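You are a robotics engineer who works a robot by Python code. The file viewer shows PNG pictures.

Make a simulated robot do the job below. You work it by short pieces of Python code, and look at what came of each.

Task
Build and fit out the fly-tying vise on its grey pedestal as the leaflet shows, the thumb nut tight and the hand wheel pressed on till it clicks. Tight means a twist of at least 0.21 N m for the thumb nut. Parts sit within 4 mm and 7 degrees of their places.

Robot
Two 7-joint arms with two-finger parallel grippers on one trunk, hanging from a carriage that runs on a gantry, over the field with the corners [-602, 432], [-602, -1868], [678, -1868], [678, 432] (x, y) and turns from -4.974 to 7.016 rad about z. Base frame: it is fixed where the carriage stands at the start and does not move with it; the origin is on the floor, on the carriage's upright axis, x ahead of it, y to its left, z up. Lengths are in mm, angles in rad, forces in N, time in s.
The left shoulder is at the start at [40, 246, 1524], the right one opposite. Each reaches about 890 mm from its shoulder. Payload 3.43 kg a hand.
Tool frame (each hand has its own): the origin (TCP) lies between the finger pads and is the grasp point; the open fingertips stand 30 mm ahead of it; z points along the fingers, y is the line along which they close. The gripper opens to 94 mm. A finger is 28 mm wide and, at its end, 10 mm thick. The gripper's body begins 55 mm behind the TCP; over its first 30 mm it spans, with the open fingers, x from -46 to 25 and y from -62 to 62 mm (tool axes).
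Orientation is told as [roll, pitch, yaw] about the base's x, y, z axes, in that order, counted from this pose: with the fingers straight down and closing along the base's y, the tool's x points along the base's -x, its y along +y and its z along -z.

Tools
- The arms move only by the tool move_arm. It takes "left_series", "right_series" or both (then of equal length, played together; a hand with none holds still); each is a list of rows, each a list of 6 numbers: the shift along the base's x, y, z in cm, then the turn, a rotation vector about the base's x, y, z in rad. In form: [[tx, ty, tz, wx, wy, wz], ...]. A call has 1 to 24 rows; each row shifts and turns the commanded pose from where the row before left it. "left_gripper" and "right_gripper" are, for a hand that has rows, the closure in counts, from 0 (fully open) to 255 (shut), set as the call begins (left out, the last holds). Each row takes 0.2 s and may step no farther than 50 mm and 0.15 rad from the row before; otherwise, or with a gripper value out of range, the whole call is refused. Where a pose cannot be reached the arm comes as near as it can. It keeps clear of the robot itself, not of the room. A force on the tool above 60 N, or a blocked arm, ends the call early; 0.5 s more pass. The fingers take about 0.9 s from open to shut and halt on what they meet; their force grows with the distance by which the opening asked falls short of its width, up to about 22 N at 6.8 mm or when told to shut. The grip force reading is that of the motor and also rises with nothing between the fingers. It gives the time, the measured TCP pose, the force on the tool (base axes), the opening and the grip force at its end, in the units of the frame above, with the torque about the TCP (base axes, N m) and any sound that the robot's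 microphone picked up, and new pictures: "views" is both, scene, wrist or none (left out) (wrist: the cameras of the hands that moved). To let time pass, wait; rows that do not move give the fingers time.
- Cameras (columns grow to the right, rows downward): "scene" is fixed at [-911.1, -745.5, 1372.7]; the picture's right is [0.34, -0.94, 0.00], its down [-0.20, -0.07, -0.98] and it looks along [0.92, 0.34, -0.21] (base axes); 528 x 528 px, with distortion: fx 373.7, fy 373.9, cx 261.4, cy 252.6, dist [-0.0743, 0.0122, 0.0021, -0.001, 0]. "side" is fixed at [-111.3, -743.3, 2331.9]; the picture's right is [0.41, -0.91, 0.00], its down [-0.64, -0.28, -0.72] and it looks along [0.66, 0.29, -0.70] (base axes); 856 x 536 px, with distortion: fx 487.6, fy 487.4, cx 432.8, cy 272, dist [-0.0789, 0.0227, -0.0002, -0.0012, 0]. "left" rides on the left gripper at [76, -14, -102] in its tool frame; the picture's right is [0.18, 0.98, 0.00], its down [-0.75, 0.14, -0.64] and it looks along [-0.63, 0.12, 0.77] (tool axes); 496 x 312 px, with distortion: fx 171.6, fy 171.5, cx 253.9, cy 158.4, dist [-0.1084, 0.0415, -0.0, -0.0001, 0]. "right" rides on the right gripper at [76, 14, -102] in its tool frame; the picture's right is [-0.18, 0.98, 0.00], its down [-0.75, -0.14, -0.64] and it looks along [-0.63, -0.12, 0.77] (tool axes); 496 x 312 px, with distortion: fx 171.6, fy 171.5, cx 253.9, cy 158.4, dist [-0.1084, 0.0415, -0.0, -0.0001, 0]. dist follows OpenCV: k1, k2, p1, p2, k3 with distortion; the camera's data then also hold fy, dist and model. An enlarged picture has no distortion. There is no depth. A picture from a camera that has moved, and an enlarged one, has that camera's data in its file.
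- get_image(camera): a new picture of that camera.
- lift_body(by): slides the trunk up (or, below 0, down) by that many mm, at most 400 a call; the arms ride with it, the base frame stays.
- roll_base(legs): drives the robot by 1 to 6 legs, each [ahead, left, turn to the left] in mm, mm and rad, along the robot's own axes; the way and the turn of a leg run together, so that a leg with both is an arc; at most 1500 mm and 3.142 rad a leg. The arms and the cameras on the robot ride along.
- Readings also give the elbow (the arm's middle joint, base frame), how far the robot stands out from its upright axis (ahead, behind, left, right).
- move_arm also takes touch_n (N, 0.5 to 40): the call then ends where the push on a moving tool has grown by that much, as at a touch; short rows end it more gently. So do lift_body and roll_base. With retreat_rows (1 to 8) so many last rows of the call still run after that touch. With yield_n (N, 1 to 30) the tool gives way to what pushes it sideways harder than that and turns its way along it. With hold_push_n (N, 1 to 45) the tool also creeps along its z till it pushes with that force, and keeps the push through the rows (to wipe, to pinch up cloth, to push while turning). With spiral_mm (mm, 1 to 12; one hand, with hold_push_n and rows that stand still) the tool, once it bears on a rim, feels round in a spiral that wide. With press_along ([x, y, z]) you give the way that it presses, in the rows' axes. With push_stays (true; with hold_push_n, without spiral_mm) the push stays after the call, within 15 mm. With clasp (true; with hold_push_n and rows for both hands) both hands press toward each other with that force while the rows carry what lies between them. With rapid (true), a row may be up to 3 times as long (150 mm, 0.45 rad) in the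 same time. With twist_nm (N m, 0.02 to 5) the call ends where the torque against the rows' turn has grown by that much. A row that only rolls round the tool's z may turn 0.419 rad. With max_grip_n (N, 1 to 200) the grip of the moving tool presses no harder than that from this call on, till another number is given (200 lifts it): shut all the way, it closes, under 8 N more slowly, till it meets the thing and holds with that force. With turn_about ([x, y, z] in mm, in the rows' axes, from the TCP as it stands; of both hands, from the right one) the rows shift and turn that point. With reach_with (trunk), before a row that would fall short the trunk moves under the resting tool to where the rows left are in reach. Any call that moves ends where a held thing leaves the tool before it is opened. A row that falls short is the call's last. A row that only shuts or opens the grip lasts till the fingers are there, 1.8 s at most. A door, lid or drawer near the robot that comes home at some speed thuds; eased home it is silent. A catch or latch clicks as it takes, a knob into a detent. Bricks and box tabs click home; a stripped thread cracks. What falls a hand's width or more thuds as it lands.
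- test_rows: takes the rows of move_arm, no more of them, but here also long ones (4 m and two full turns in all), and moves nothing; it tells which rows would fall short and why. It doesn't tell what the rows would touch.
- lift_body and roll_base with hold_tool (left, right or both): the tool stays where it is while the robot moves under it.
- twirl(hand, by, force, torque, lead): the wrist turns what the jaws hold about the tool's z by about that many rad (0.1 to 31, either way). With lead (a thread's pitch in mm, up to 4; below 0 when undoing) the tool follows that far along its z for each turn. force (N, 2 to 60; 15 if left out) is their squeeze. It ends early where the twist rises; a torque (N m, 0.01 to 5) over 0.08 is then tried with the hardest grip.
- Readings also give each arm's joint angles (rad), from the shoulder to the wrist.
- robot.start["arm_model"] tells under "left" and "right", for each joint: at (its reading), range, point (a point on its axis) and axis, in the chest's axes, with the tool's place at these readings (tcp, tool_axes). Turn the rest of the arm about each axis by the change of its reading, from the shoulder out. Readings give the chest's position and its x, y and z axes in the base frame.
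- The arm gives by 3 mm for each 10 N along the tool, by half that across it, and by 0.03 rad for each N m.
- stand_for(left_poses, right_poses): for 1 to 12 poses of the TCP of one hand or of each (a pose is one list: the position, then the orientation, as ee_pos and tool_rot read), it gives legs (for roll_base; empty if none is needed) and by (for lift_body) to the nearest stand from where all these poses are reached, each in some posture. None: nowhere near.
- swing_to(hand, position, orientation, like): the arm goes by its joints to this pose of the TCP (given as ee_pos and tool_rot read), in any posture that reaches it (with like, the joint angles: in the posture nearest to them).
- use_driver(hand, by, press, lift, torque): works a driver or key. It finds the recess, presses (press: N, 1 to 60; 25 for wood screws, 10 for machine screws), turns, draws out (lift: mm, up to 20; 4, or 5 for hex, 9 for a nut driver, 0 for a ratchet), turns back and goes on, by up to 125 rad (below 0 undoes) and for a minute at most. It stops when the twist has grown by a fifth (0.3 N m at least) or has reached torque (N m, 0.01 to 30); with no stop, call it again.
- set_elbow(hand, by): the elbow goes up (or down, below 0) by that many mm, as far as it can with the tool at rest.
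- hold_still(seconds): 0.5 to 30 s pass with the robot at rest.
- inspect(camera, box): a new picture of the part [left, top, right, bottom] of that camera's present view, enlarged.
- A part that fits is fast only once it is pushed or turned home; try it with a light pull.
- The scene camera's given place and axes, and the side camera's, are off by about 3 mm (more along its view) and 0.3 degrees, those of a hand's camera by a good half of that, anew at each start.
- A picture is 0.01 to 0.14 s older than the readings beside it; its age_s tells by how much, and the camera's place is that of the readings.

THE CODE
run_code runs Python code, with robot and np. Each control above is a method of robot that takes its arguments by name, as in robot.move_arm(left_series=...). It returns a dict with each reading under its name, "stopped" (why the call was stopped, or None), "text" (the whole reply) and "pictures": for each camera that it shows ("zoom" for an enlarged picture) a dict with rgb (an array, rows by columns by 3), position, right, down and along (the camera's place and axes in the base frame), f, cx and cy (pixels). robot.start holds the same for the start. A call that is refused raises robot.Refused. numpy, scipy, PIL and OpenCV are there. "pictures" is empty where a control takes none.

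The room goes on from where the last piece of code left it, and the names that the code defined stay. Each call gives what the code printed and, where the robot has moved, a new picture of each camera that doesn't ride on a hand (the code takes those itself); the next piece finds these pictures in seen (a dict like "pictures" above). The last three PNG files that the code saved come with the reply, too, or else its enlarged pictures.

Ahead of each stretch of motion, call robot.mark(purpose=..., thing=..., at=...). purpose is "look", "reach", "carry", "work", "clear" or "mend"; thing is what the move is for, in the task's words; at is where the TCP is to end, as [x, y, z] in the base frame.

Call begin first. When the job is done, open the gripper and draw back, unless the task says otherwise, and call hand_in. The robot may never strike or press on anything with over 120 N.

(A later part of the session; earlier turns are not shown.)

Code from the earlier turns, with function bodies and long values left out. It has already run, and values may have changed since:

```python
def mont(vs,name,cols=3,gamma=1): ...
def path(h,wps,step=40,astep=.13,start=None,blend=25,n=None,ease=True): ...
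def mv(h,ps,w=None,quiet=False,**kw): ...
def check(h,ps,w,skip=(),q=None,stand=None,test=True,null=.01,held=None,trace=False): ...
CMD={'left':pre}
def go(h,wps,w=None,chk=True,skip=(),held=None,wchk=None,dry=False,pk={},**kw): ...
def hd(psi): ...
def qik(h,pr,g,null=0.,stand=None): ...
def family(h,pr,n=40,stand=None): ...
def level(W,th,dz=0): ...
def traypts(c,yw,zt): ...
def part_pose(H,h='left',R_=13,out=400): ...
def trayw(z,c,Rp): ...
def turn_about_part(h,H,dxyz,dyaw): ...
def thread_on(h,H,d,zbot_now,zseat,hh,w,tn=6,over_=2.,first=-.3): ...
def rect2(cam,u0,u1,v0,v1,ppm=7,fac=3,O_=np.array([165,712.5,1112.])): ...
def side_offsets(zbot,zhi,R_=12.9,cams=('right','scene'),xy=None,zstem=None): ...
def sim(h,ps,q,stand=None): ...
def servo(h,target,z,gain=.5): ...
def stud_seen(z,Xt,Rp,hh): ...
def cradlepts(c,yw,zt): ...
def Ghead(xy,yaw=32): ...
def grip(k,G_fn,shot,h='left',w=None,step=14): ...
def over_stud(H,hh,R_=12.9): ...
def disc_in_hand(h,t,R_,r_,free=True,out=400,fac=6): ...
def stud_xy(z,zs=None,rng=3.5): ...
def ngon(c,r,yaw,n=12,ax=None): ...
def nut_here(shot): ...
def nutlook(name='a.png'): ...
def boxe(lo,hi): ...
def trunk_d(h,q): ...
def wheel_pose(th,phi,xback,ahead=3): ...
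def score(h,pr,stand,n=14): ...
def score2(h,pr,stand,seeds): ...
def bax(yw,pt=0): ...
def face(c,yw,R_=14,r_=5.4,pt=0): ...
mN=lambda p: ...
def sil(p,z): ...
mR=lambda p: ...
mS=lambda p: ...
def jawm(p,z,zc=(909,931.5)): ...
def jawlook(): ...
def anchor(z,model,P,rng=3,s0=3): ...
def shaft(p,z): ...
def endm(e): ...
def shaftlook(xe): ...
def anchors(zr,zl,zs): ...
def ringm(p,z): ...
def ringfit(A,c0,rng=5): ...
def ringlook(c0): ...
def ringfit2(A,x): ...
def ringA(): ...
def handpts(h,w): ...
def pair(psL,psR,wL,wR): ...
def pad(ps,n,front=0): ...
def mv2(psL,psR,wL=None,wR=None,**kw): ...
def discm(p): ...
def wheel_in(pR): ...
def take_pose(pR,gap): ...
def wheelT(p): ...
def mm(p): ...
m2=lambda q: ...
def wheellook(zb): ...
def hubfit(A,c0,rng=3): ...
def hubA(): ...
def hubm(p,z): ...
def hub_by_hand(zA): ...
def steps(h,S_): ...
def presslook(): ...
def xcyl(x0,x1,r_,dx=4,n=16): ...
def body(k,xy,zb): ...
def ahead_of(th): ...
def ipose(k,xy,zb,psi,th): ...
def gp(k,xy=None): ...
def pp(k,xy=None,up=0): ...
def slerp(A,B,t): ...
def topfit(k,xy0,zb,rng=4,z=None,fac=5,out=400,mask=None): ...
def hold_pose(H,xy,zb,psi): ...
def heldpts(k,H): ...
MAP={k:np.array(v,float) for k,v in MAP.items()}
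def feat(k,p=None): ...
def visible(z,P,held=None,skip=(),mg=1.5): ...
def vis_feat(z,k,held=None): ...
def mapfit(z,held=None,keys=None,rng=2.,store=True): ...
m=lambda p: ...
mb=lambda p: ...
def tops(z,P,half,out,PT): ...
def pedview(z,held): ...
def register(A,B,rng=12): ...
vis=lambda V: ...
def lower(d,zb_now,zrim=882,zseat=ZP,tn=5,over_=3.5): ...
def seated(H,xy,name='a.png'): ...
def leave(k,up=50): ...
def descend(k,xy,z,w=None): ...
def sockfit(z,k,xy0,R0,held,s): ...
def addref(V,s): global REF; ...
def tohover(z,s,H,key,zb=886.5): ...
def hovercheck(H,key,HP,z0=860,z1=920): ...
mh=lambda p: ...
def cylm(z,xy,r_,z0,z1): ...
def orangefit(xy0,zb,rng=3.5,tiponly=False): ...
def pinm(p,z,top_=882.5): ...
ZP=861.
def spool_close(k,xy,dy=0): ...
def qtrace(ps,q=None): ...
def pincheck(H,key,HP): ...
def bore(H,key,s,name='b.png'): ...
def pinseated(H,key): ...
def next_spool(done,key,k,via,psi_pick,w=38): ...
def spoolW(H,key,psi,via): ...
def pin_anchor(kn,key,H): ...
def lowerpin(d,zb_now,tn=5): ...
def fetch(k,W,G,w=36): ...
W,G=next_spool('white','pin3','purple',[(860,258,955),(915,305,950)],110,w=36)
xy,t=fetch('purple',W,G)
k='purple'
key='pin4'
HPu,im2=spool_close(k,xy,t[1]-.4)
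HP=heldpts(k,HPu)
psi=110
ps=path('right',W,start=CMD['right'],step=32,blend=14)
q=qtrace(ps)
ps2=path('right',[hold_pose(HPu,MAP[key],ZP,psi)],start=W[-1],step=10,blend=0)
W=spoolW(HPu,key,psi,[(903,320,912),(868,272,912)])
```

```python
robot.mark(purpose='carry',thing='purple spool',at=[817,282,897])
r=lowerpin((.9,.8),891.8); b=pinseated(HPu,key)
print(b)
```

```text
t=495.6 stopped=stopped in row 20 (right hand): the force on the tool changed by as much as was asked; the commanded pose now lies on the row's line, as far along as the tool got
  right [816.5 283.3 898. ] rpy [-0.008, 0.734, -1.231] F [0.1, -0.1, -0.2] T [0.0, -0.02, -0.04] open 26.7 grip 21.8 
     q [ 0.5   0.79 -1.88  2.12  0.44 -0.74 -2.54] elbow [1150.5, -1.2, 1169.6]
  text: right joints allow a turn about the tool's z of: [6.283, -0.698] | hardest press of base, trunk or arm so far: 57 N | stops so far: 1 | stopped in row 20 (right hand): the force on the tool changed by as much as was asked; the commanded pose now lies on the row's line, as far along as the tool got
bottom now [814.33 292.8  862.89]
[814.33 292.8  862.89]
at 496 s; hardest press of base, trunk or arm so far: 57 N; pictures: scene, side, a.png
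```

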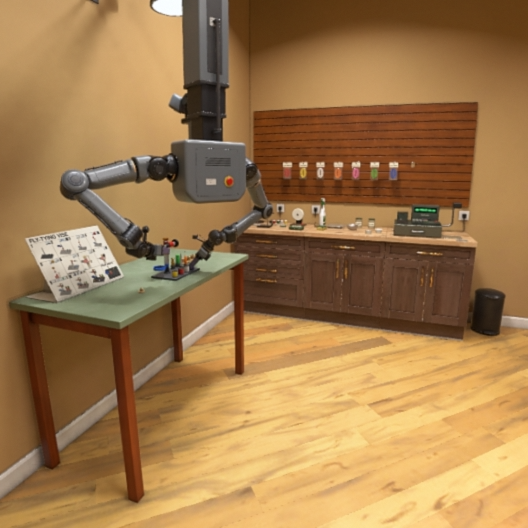

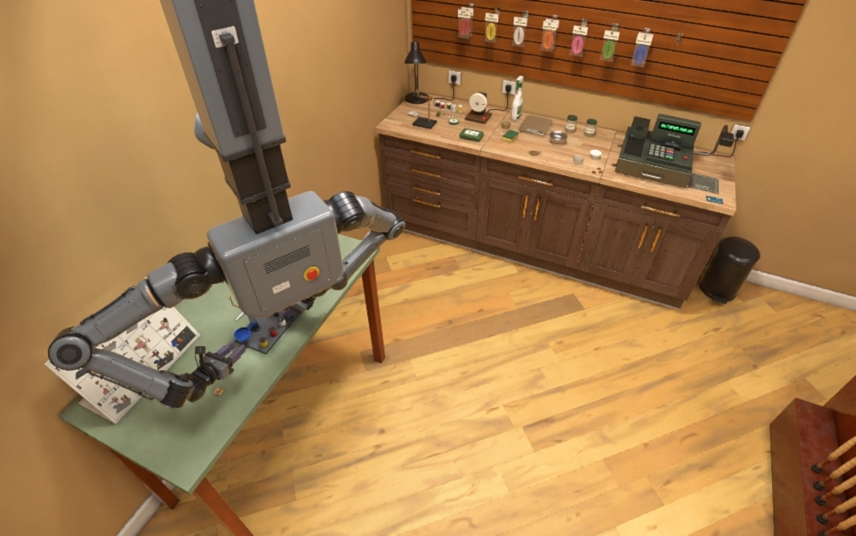

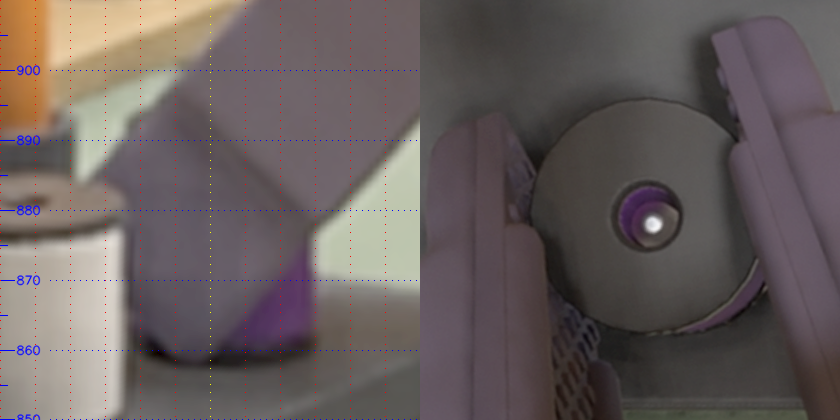

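```python
print(CMD['right'])
p,R=CMD['right']
print(p,R)
L=(p-45*R[:,2]+np.array([0,0,14.]),R)
E=(np.array([895.,205.,1010.]),R)
print(L[0])
try:
    go('right',[L,E],dry=True)
except Exception as e: print('err',e)
```

```text
(array([817.39, 282.86, 897.32]), array([[-0.25,  0.94, -0.23],
       [ 0.7 ,  0.34,  0.63],
       [ 0.67, -0.01, -0.74]]))
[817.39 282.86 897.32] [[-0.25  0.94 -0.23]
 [ 0.7   0.34  0.63]
 [ 0.67 -0.01 -0.74]]
[827.84 254.58 944.73]
rows 6 ik err 30.9 margin 0.00 J2min 0.83 q [ 0.58  1.31 -1.95  2.51  0.39 -0.64 -2.61] elbow [1203. -106. 1300.]
  clear: ['finger-ped 7@0', 'finger-pin4 10@0', 'finger-sOrange 12@0', 'finger-white 16@0', 'finger-orange 16@0', 'finger-table 18@0', 'finger-silver 57@2']
  test: right hand would fall short: row 5, 6 (row 5: joint 4 at its end (1 is at the shoulder); short by 4.0 mm and 0.0 rad; the last pose is in reach with the trunk moved by 50.0 mm; with reach_with the robot looks for a place from which the rows are in reach)
at 496 s; hardest press of base, trunk or arm so far: 57 N; pictures: scene, side
```

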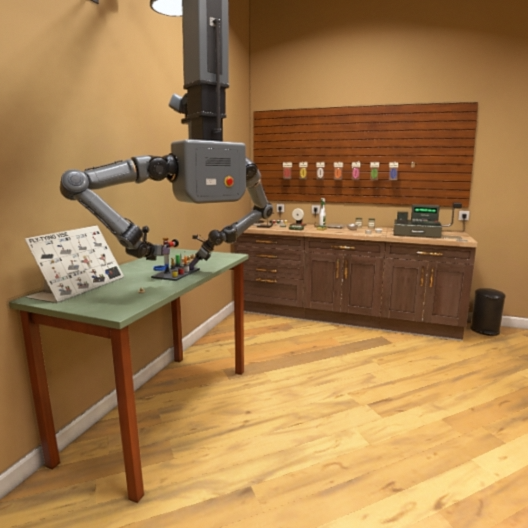

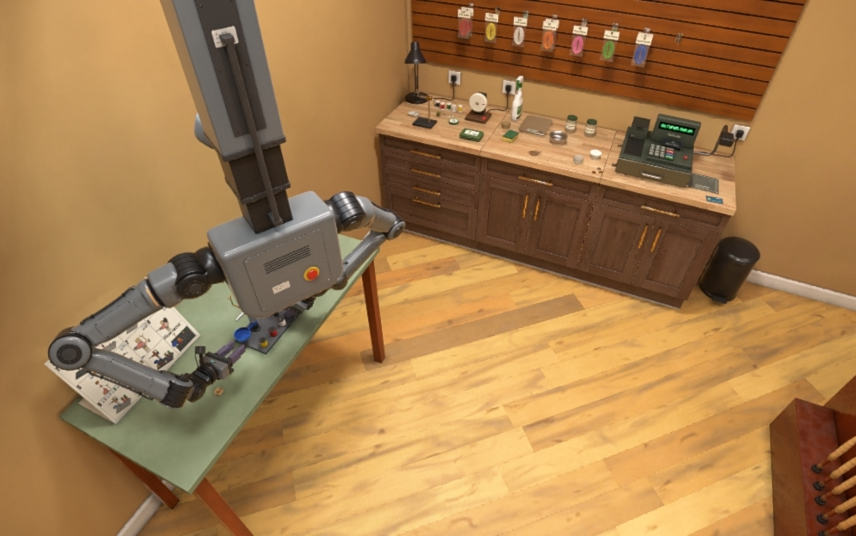

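```python
for e in ([840,200,960],[850,185,955],[860,205,965],[835,215,965]):
    print(e)
    go('right',[L,(np.array(e,float),R)],dry=True,wchk=36)
```

```text
[840, 200, 960]
rows 4 ik err 0.0 margin 0.11 J2min 0.84 q [ 0.41  1.05 -1.99  2.4   0.68 -0.68 -2.84] elbow [1174.  -73. 1218.]
  clear: ['finger-ped 7@0', 'finger-sOrange 9@0', 'finger-white 11@0', 'finger-orange 14@0', 'finger-pin4 14@0', 'finger-table 18@0']
  test: every row is in reach
[850, 185, 955]
rows 5 ik err 0.0 margin 0.12 J2min 0.83 q [ 0.4   1.1  -2.01  2.4   0.68 -0.62 -2.84] elbow [1178.  -85. 1230.]
  clear: ['finger-ped 7@0', 'finger-sOrange 9@0', 'finger-white 11@0', 'finger-orange 14@0', 'finger-pin4 14@0', 'finger-table 18@0', 'body-table 126@5']
  test: every row is in reach
[860, 205, 965]
rows 4 ik err 0.0 margin 0.09 J2min 0.84 q [ 0.47  1.12 -1.98  2.42  0.58 -0.66 -2.75] elbow [1186.  -78. 1240.]
  clear: ['finger-ped 7@0', 'finger-sOrange 9@0', 'finger-white 11@0', 'finger-orange 14@0', 'finger-pin4 14@0', 'finger-table 18@0']
  test: every row is in reach
[835, 215, 965]
rows 4 ik err 0.0 margin 0.11 J2min 0.83 q [ 0.43  1.01 -1.97  2.41  0.66 -0.73 -2.81] elbow [1173.  -62. 1211.]
  clear: ['finger-ped 7@0', 'finger-sOrange 9@0', 'finger-white 11@0', 'finger-orange 14@0', 'finger-pin4 14@0', 'finger-table 18@0', 'finger-silver 74@2.5']
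  test: every row is in reach
at 496 s; hardest press of base, trunk or arm so far: 57 N; pictures: scene, side
```

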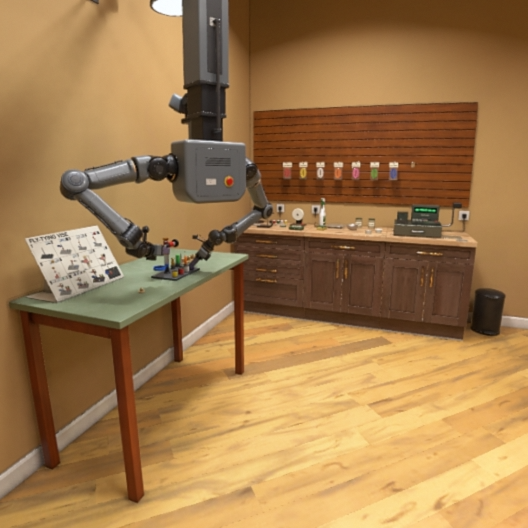

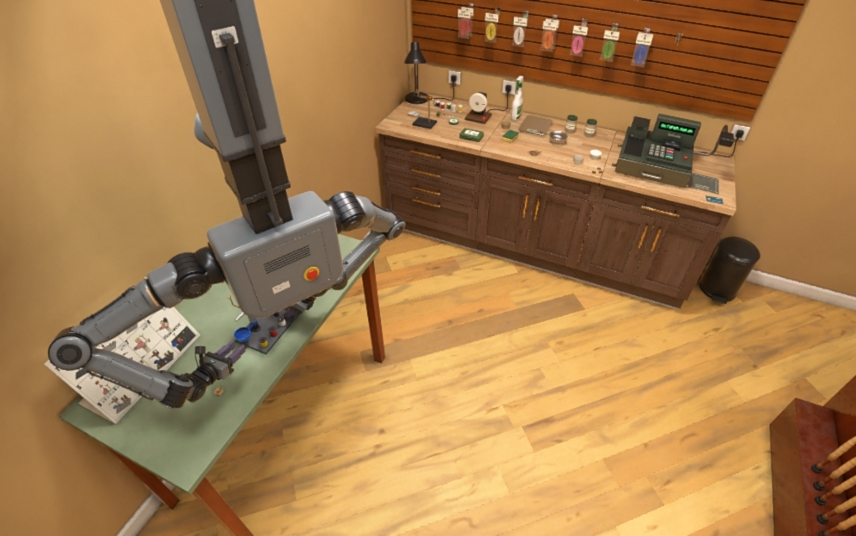

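```python
robot.mark(purpose='clear',thing='purple spool',at=[850,185,955])
mv('right',[[0]*6],36)
r=go('right',[L,(np.array([850,185,955.]),R)],wchk=36)
ims=[]
for cam in ('right','left'):
    im=robot.get_image(camera=cam)['pictures'][cam]['rgb']
    from PIL import Image
    Image.fromarray(np.asarray(im,dtype=np.uint8)).resize((992,624),Image.LANCZOS).save(f'fin_{cam}.png')
z=robot.inspect(camera='scene',box=[135,220,215,300])['pictures']['zoom']['rgb']
Image.fromarray(np.asarray(z,dtype=np.uint8)).save('fin_scene.png')
```

```text
t=496.4 stopped=None
  right [816.5 283.4 897.9] rpy [-0.008, 0.734, -1.231] F [-0.1, 0.0, -0.8] T [0.0, -0.01, 0.01] open 35.9 grip 0.0 
     q [ 0.5   0.79 -1.88  2.12  0.44 -0.74 -2.54] elbow [1150.5, -1.2, 1169.6]
  text: right joints allow a turn about the tool's z of: [6.283, -0.698] | hardest press of base, trunk or arm so far: 57 N | stops so far: 1
rows 5 ik err 0.0 margin 0.12 J2min 0.83 q [ 0.4   1.1  -2.01  2.4   0.69 -0.62 -2.84] elbow [1178.  -85. 1230.]
  clear: ['finger-ped 7@0', 'finger-sOrange 9@0', 'finger-white 11@0', 'finger-orange 14@0', 'finger-pin4 14@0', 'finger-table 18@0', 'body-table 126@5']
  test: every row is in reach
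t=497.8 stopped=None
  right [849.6 183.8 954.2] rpy [-0.007, 0.734, -1.231] F [0.1, 0.4, -0.2] T [-0.02, 0.0, -0.04] open 35.9 grip 0.1 
     q [ 0.38  1.1  -2.    2.4   0.68 -0.61 -2.84] elbow [1176.2, -89.0, 1230.5]
  text: right joints allow a turn about the tool's z of: [5.76, -0.175] | hardest press of base, trunk or arm so far: 57 N | stops so far: 1
  off [-0.4 -1.2 -0.8] rot mrad [ 0.28 -1.11 -2.65]
at 498 s; hardest press of base, trunk or arm so far: 57 N; pictures: scene, side, fin_right.png, fin_left.png, fin_scene.png
```

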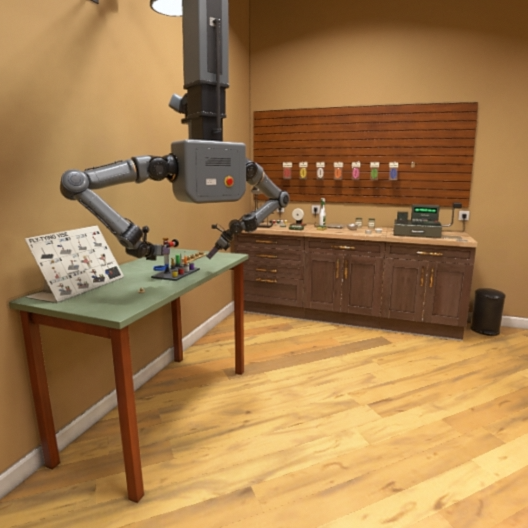

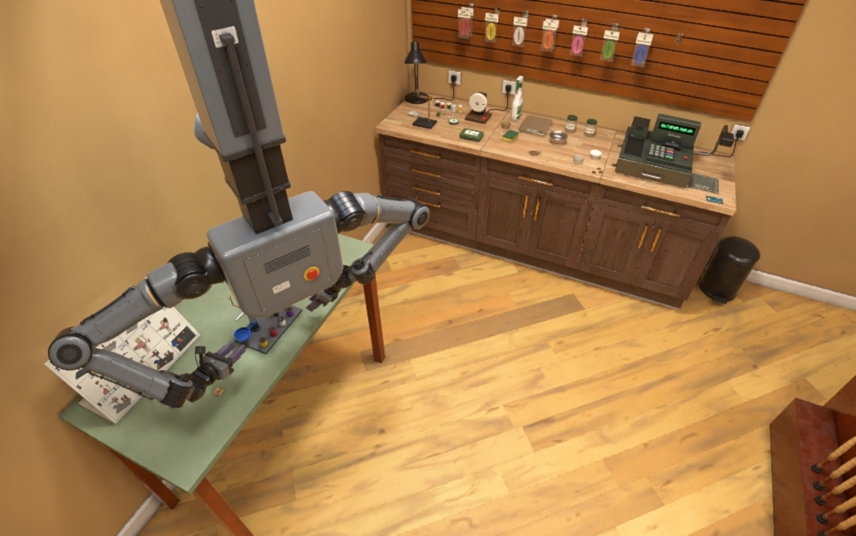

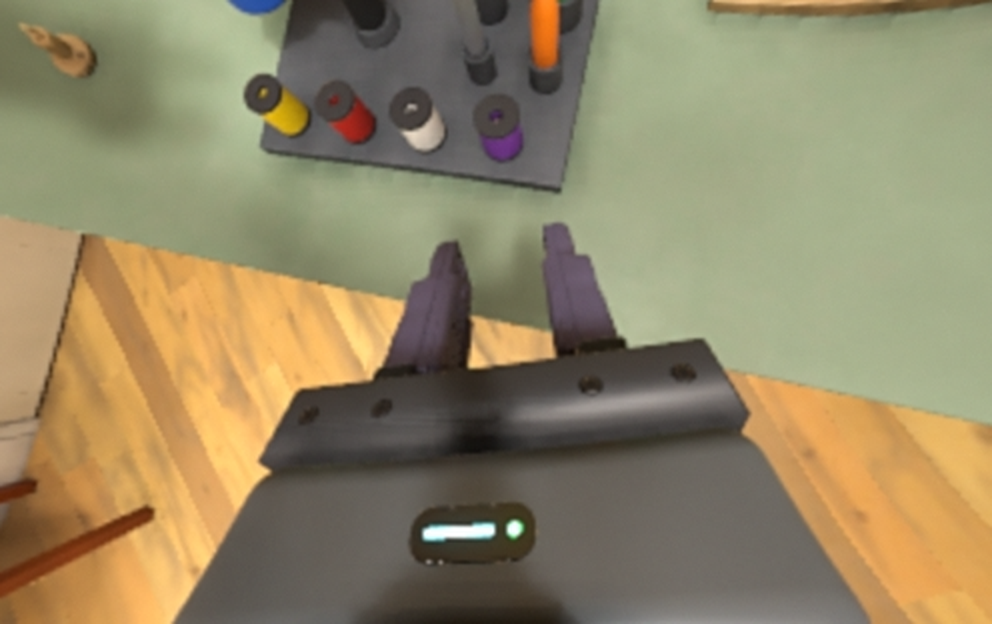

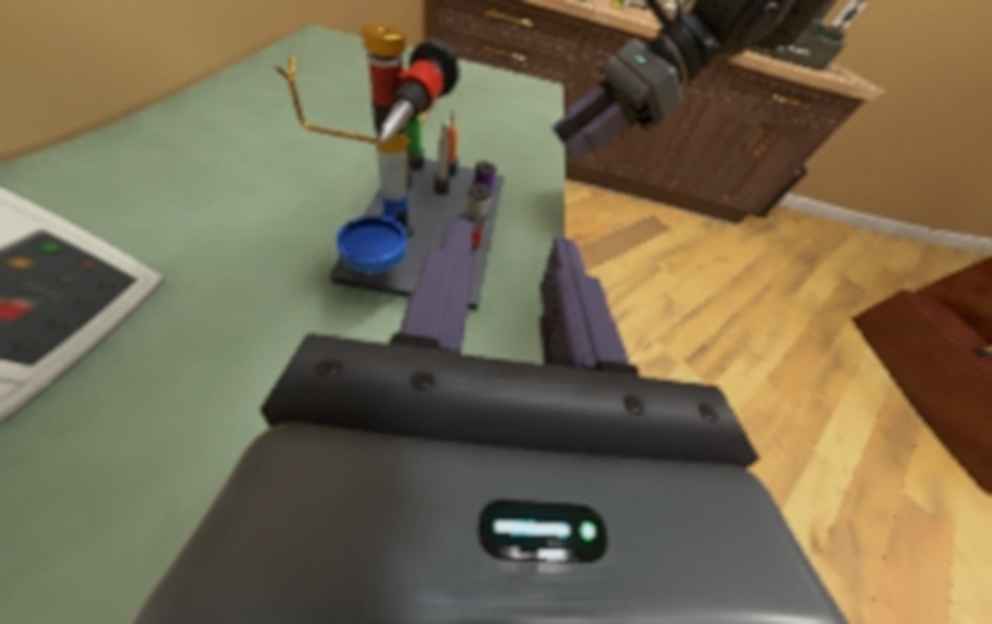

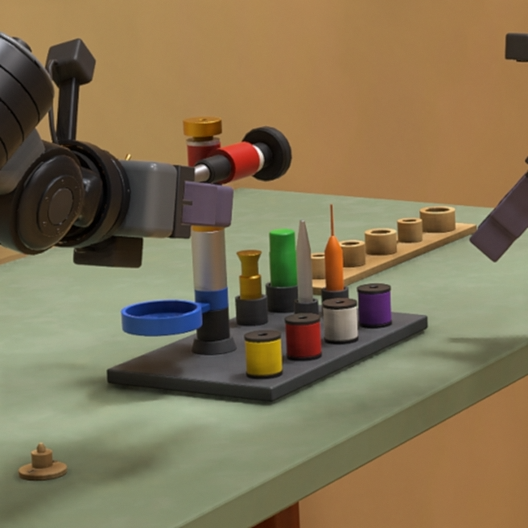

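```python
z=robot.inspect(camera='scene',box=[20,215,130,310])['pictures']['zoom']['rgb']
Image.fromarray(np.asarray(z,dtype=np.uint8)).resize((1100,int(1100*z.shape[0]/z.shape[1])),Image.LANCZOS).save('fin_leaf.png')
z=robot.inspect(camera='scene',box=[160,245,205,290])['pictures']['zoom']['rgb']
Image.fromarray(np.asarray(z,dtype=np.uint8)).resize((900,900),Image.LANCZOS).save('fin_spools.png')
z=robot.inspect(camera='left',box=[130,0,270,150])['pictures']['zoom']['rgb']
Image.fromarray(np.asarray(z,dtype=np.uint8)).resize((840,int(840*z.shape[0]/z.shape[1])),Image.LANCZOS).save('fin_vise.png')
```

```text
at 498 s; hardest press of base, trunk or arm so far: 57 N; pictures: fin_leaf.png, fin_spools.png, fin_vise.png
```

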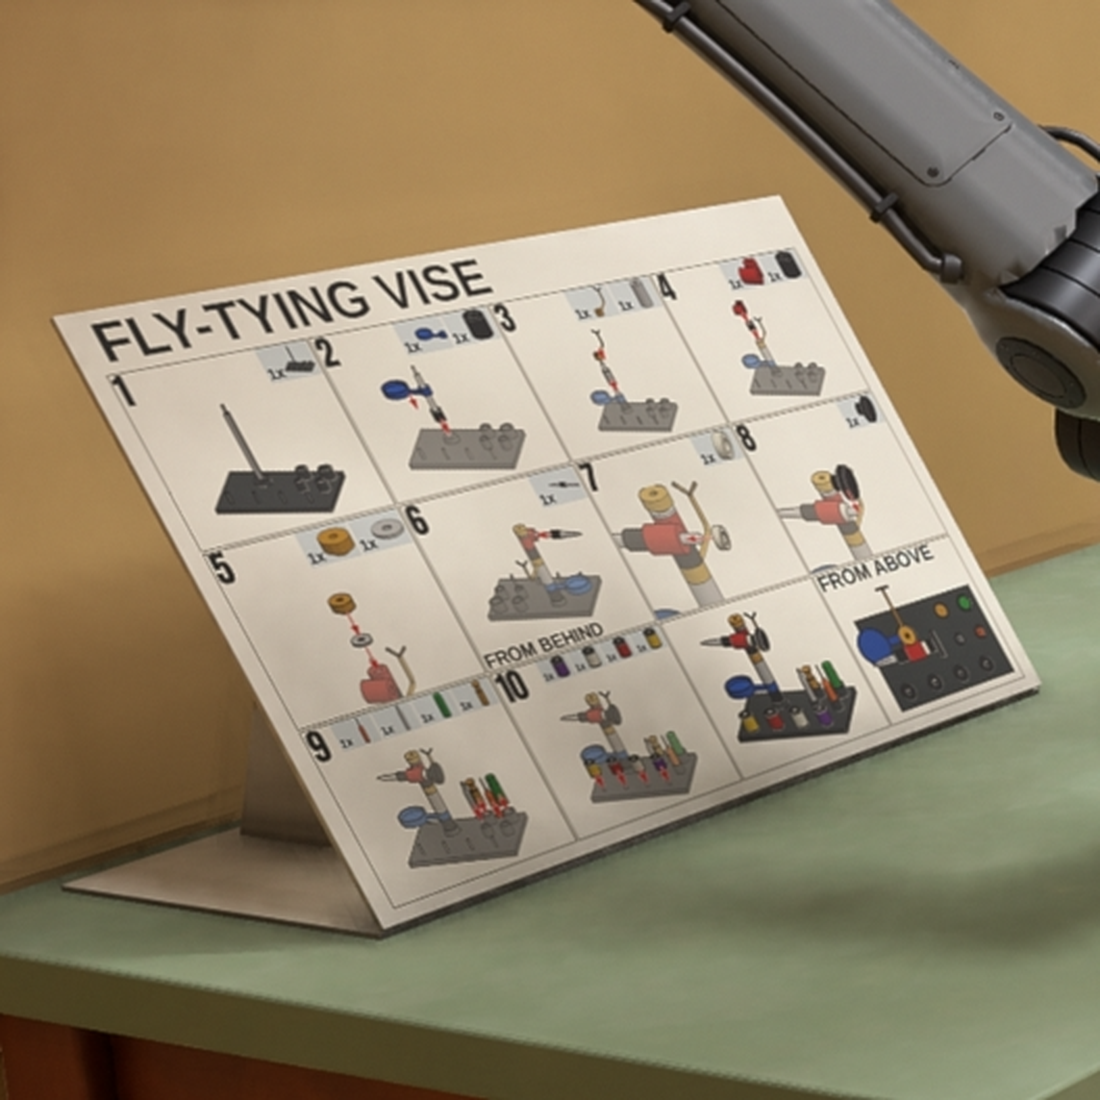

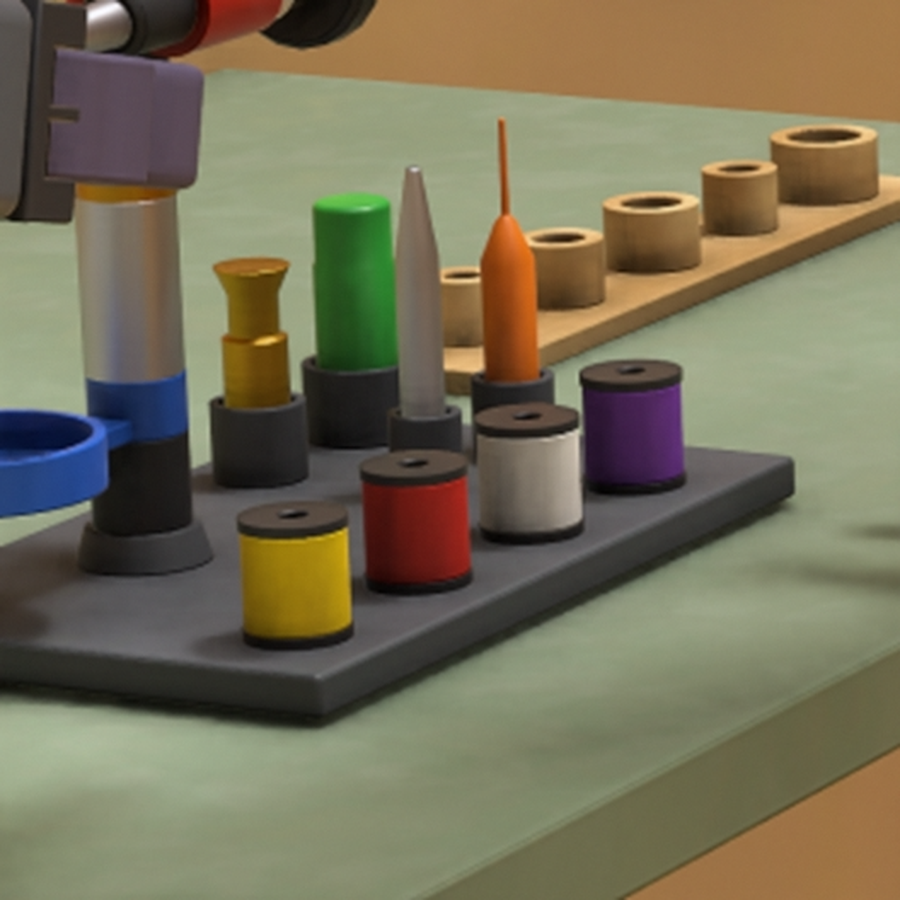

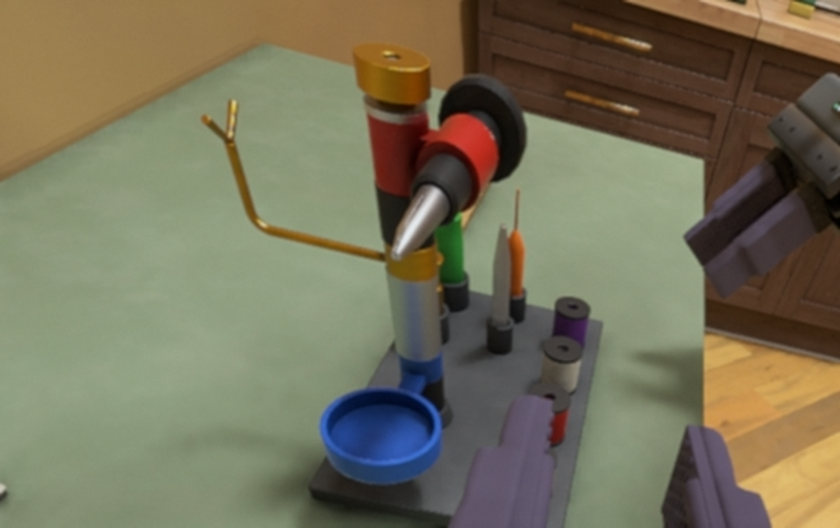

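```python
z=robot.inspect(camera='scene',box=[158,233,183,255])['pictures']['zoom']['rgb']
Image.fromarray(np.asarray(z,dtype=np.uint8)).resize((900,int(900*z.shape[0]/z.shape[1])),Image.LANCZOS).save('fin_nut_scene.png')
z=robot.inspect(camera='left',box=[170,5,235,65])['pictures']['zoom']['rgb']
Image.fromarray(np.asarray(z,dtype=np.uint8)).resize((840,int(840*z.shape[0]/z.shape[1])),Image.LANCZOS).save('fin_nut_left.png')
```

```text
at 498 s; hardest press of base, trunk or arm so far: 57 N; pictures: fin_nut_scene.png, fin_nut_left.png
```

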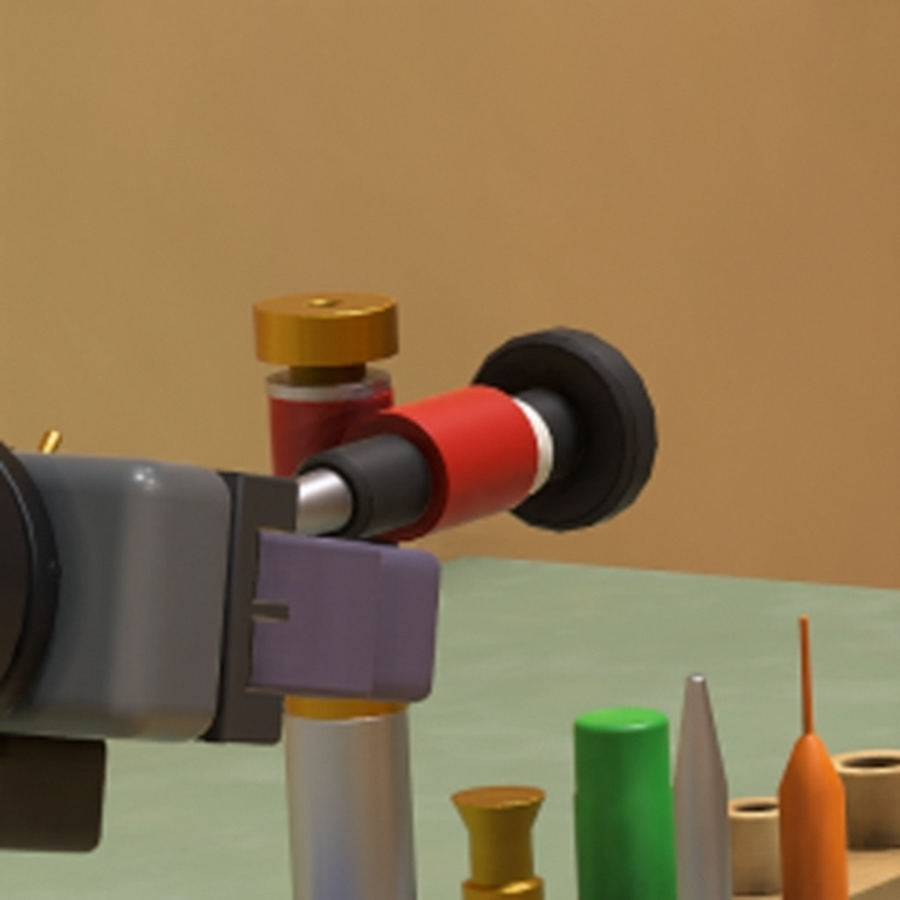

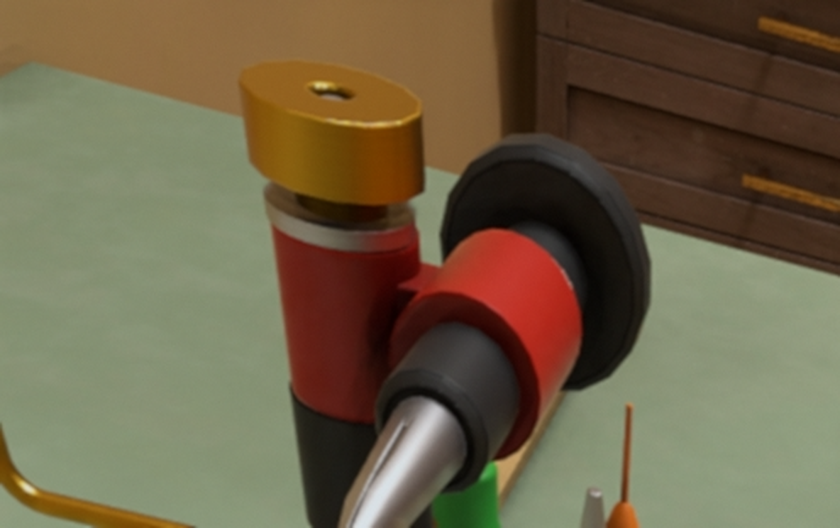

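Request:
hand_in()

```text
Handed in.
```

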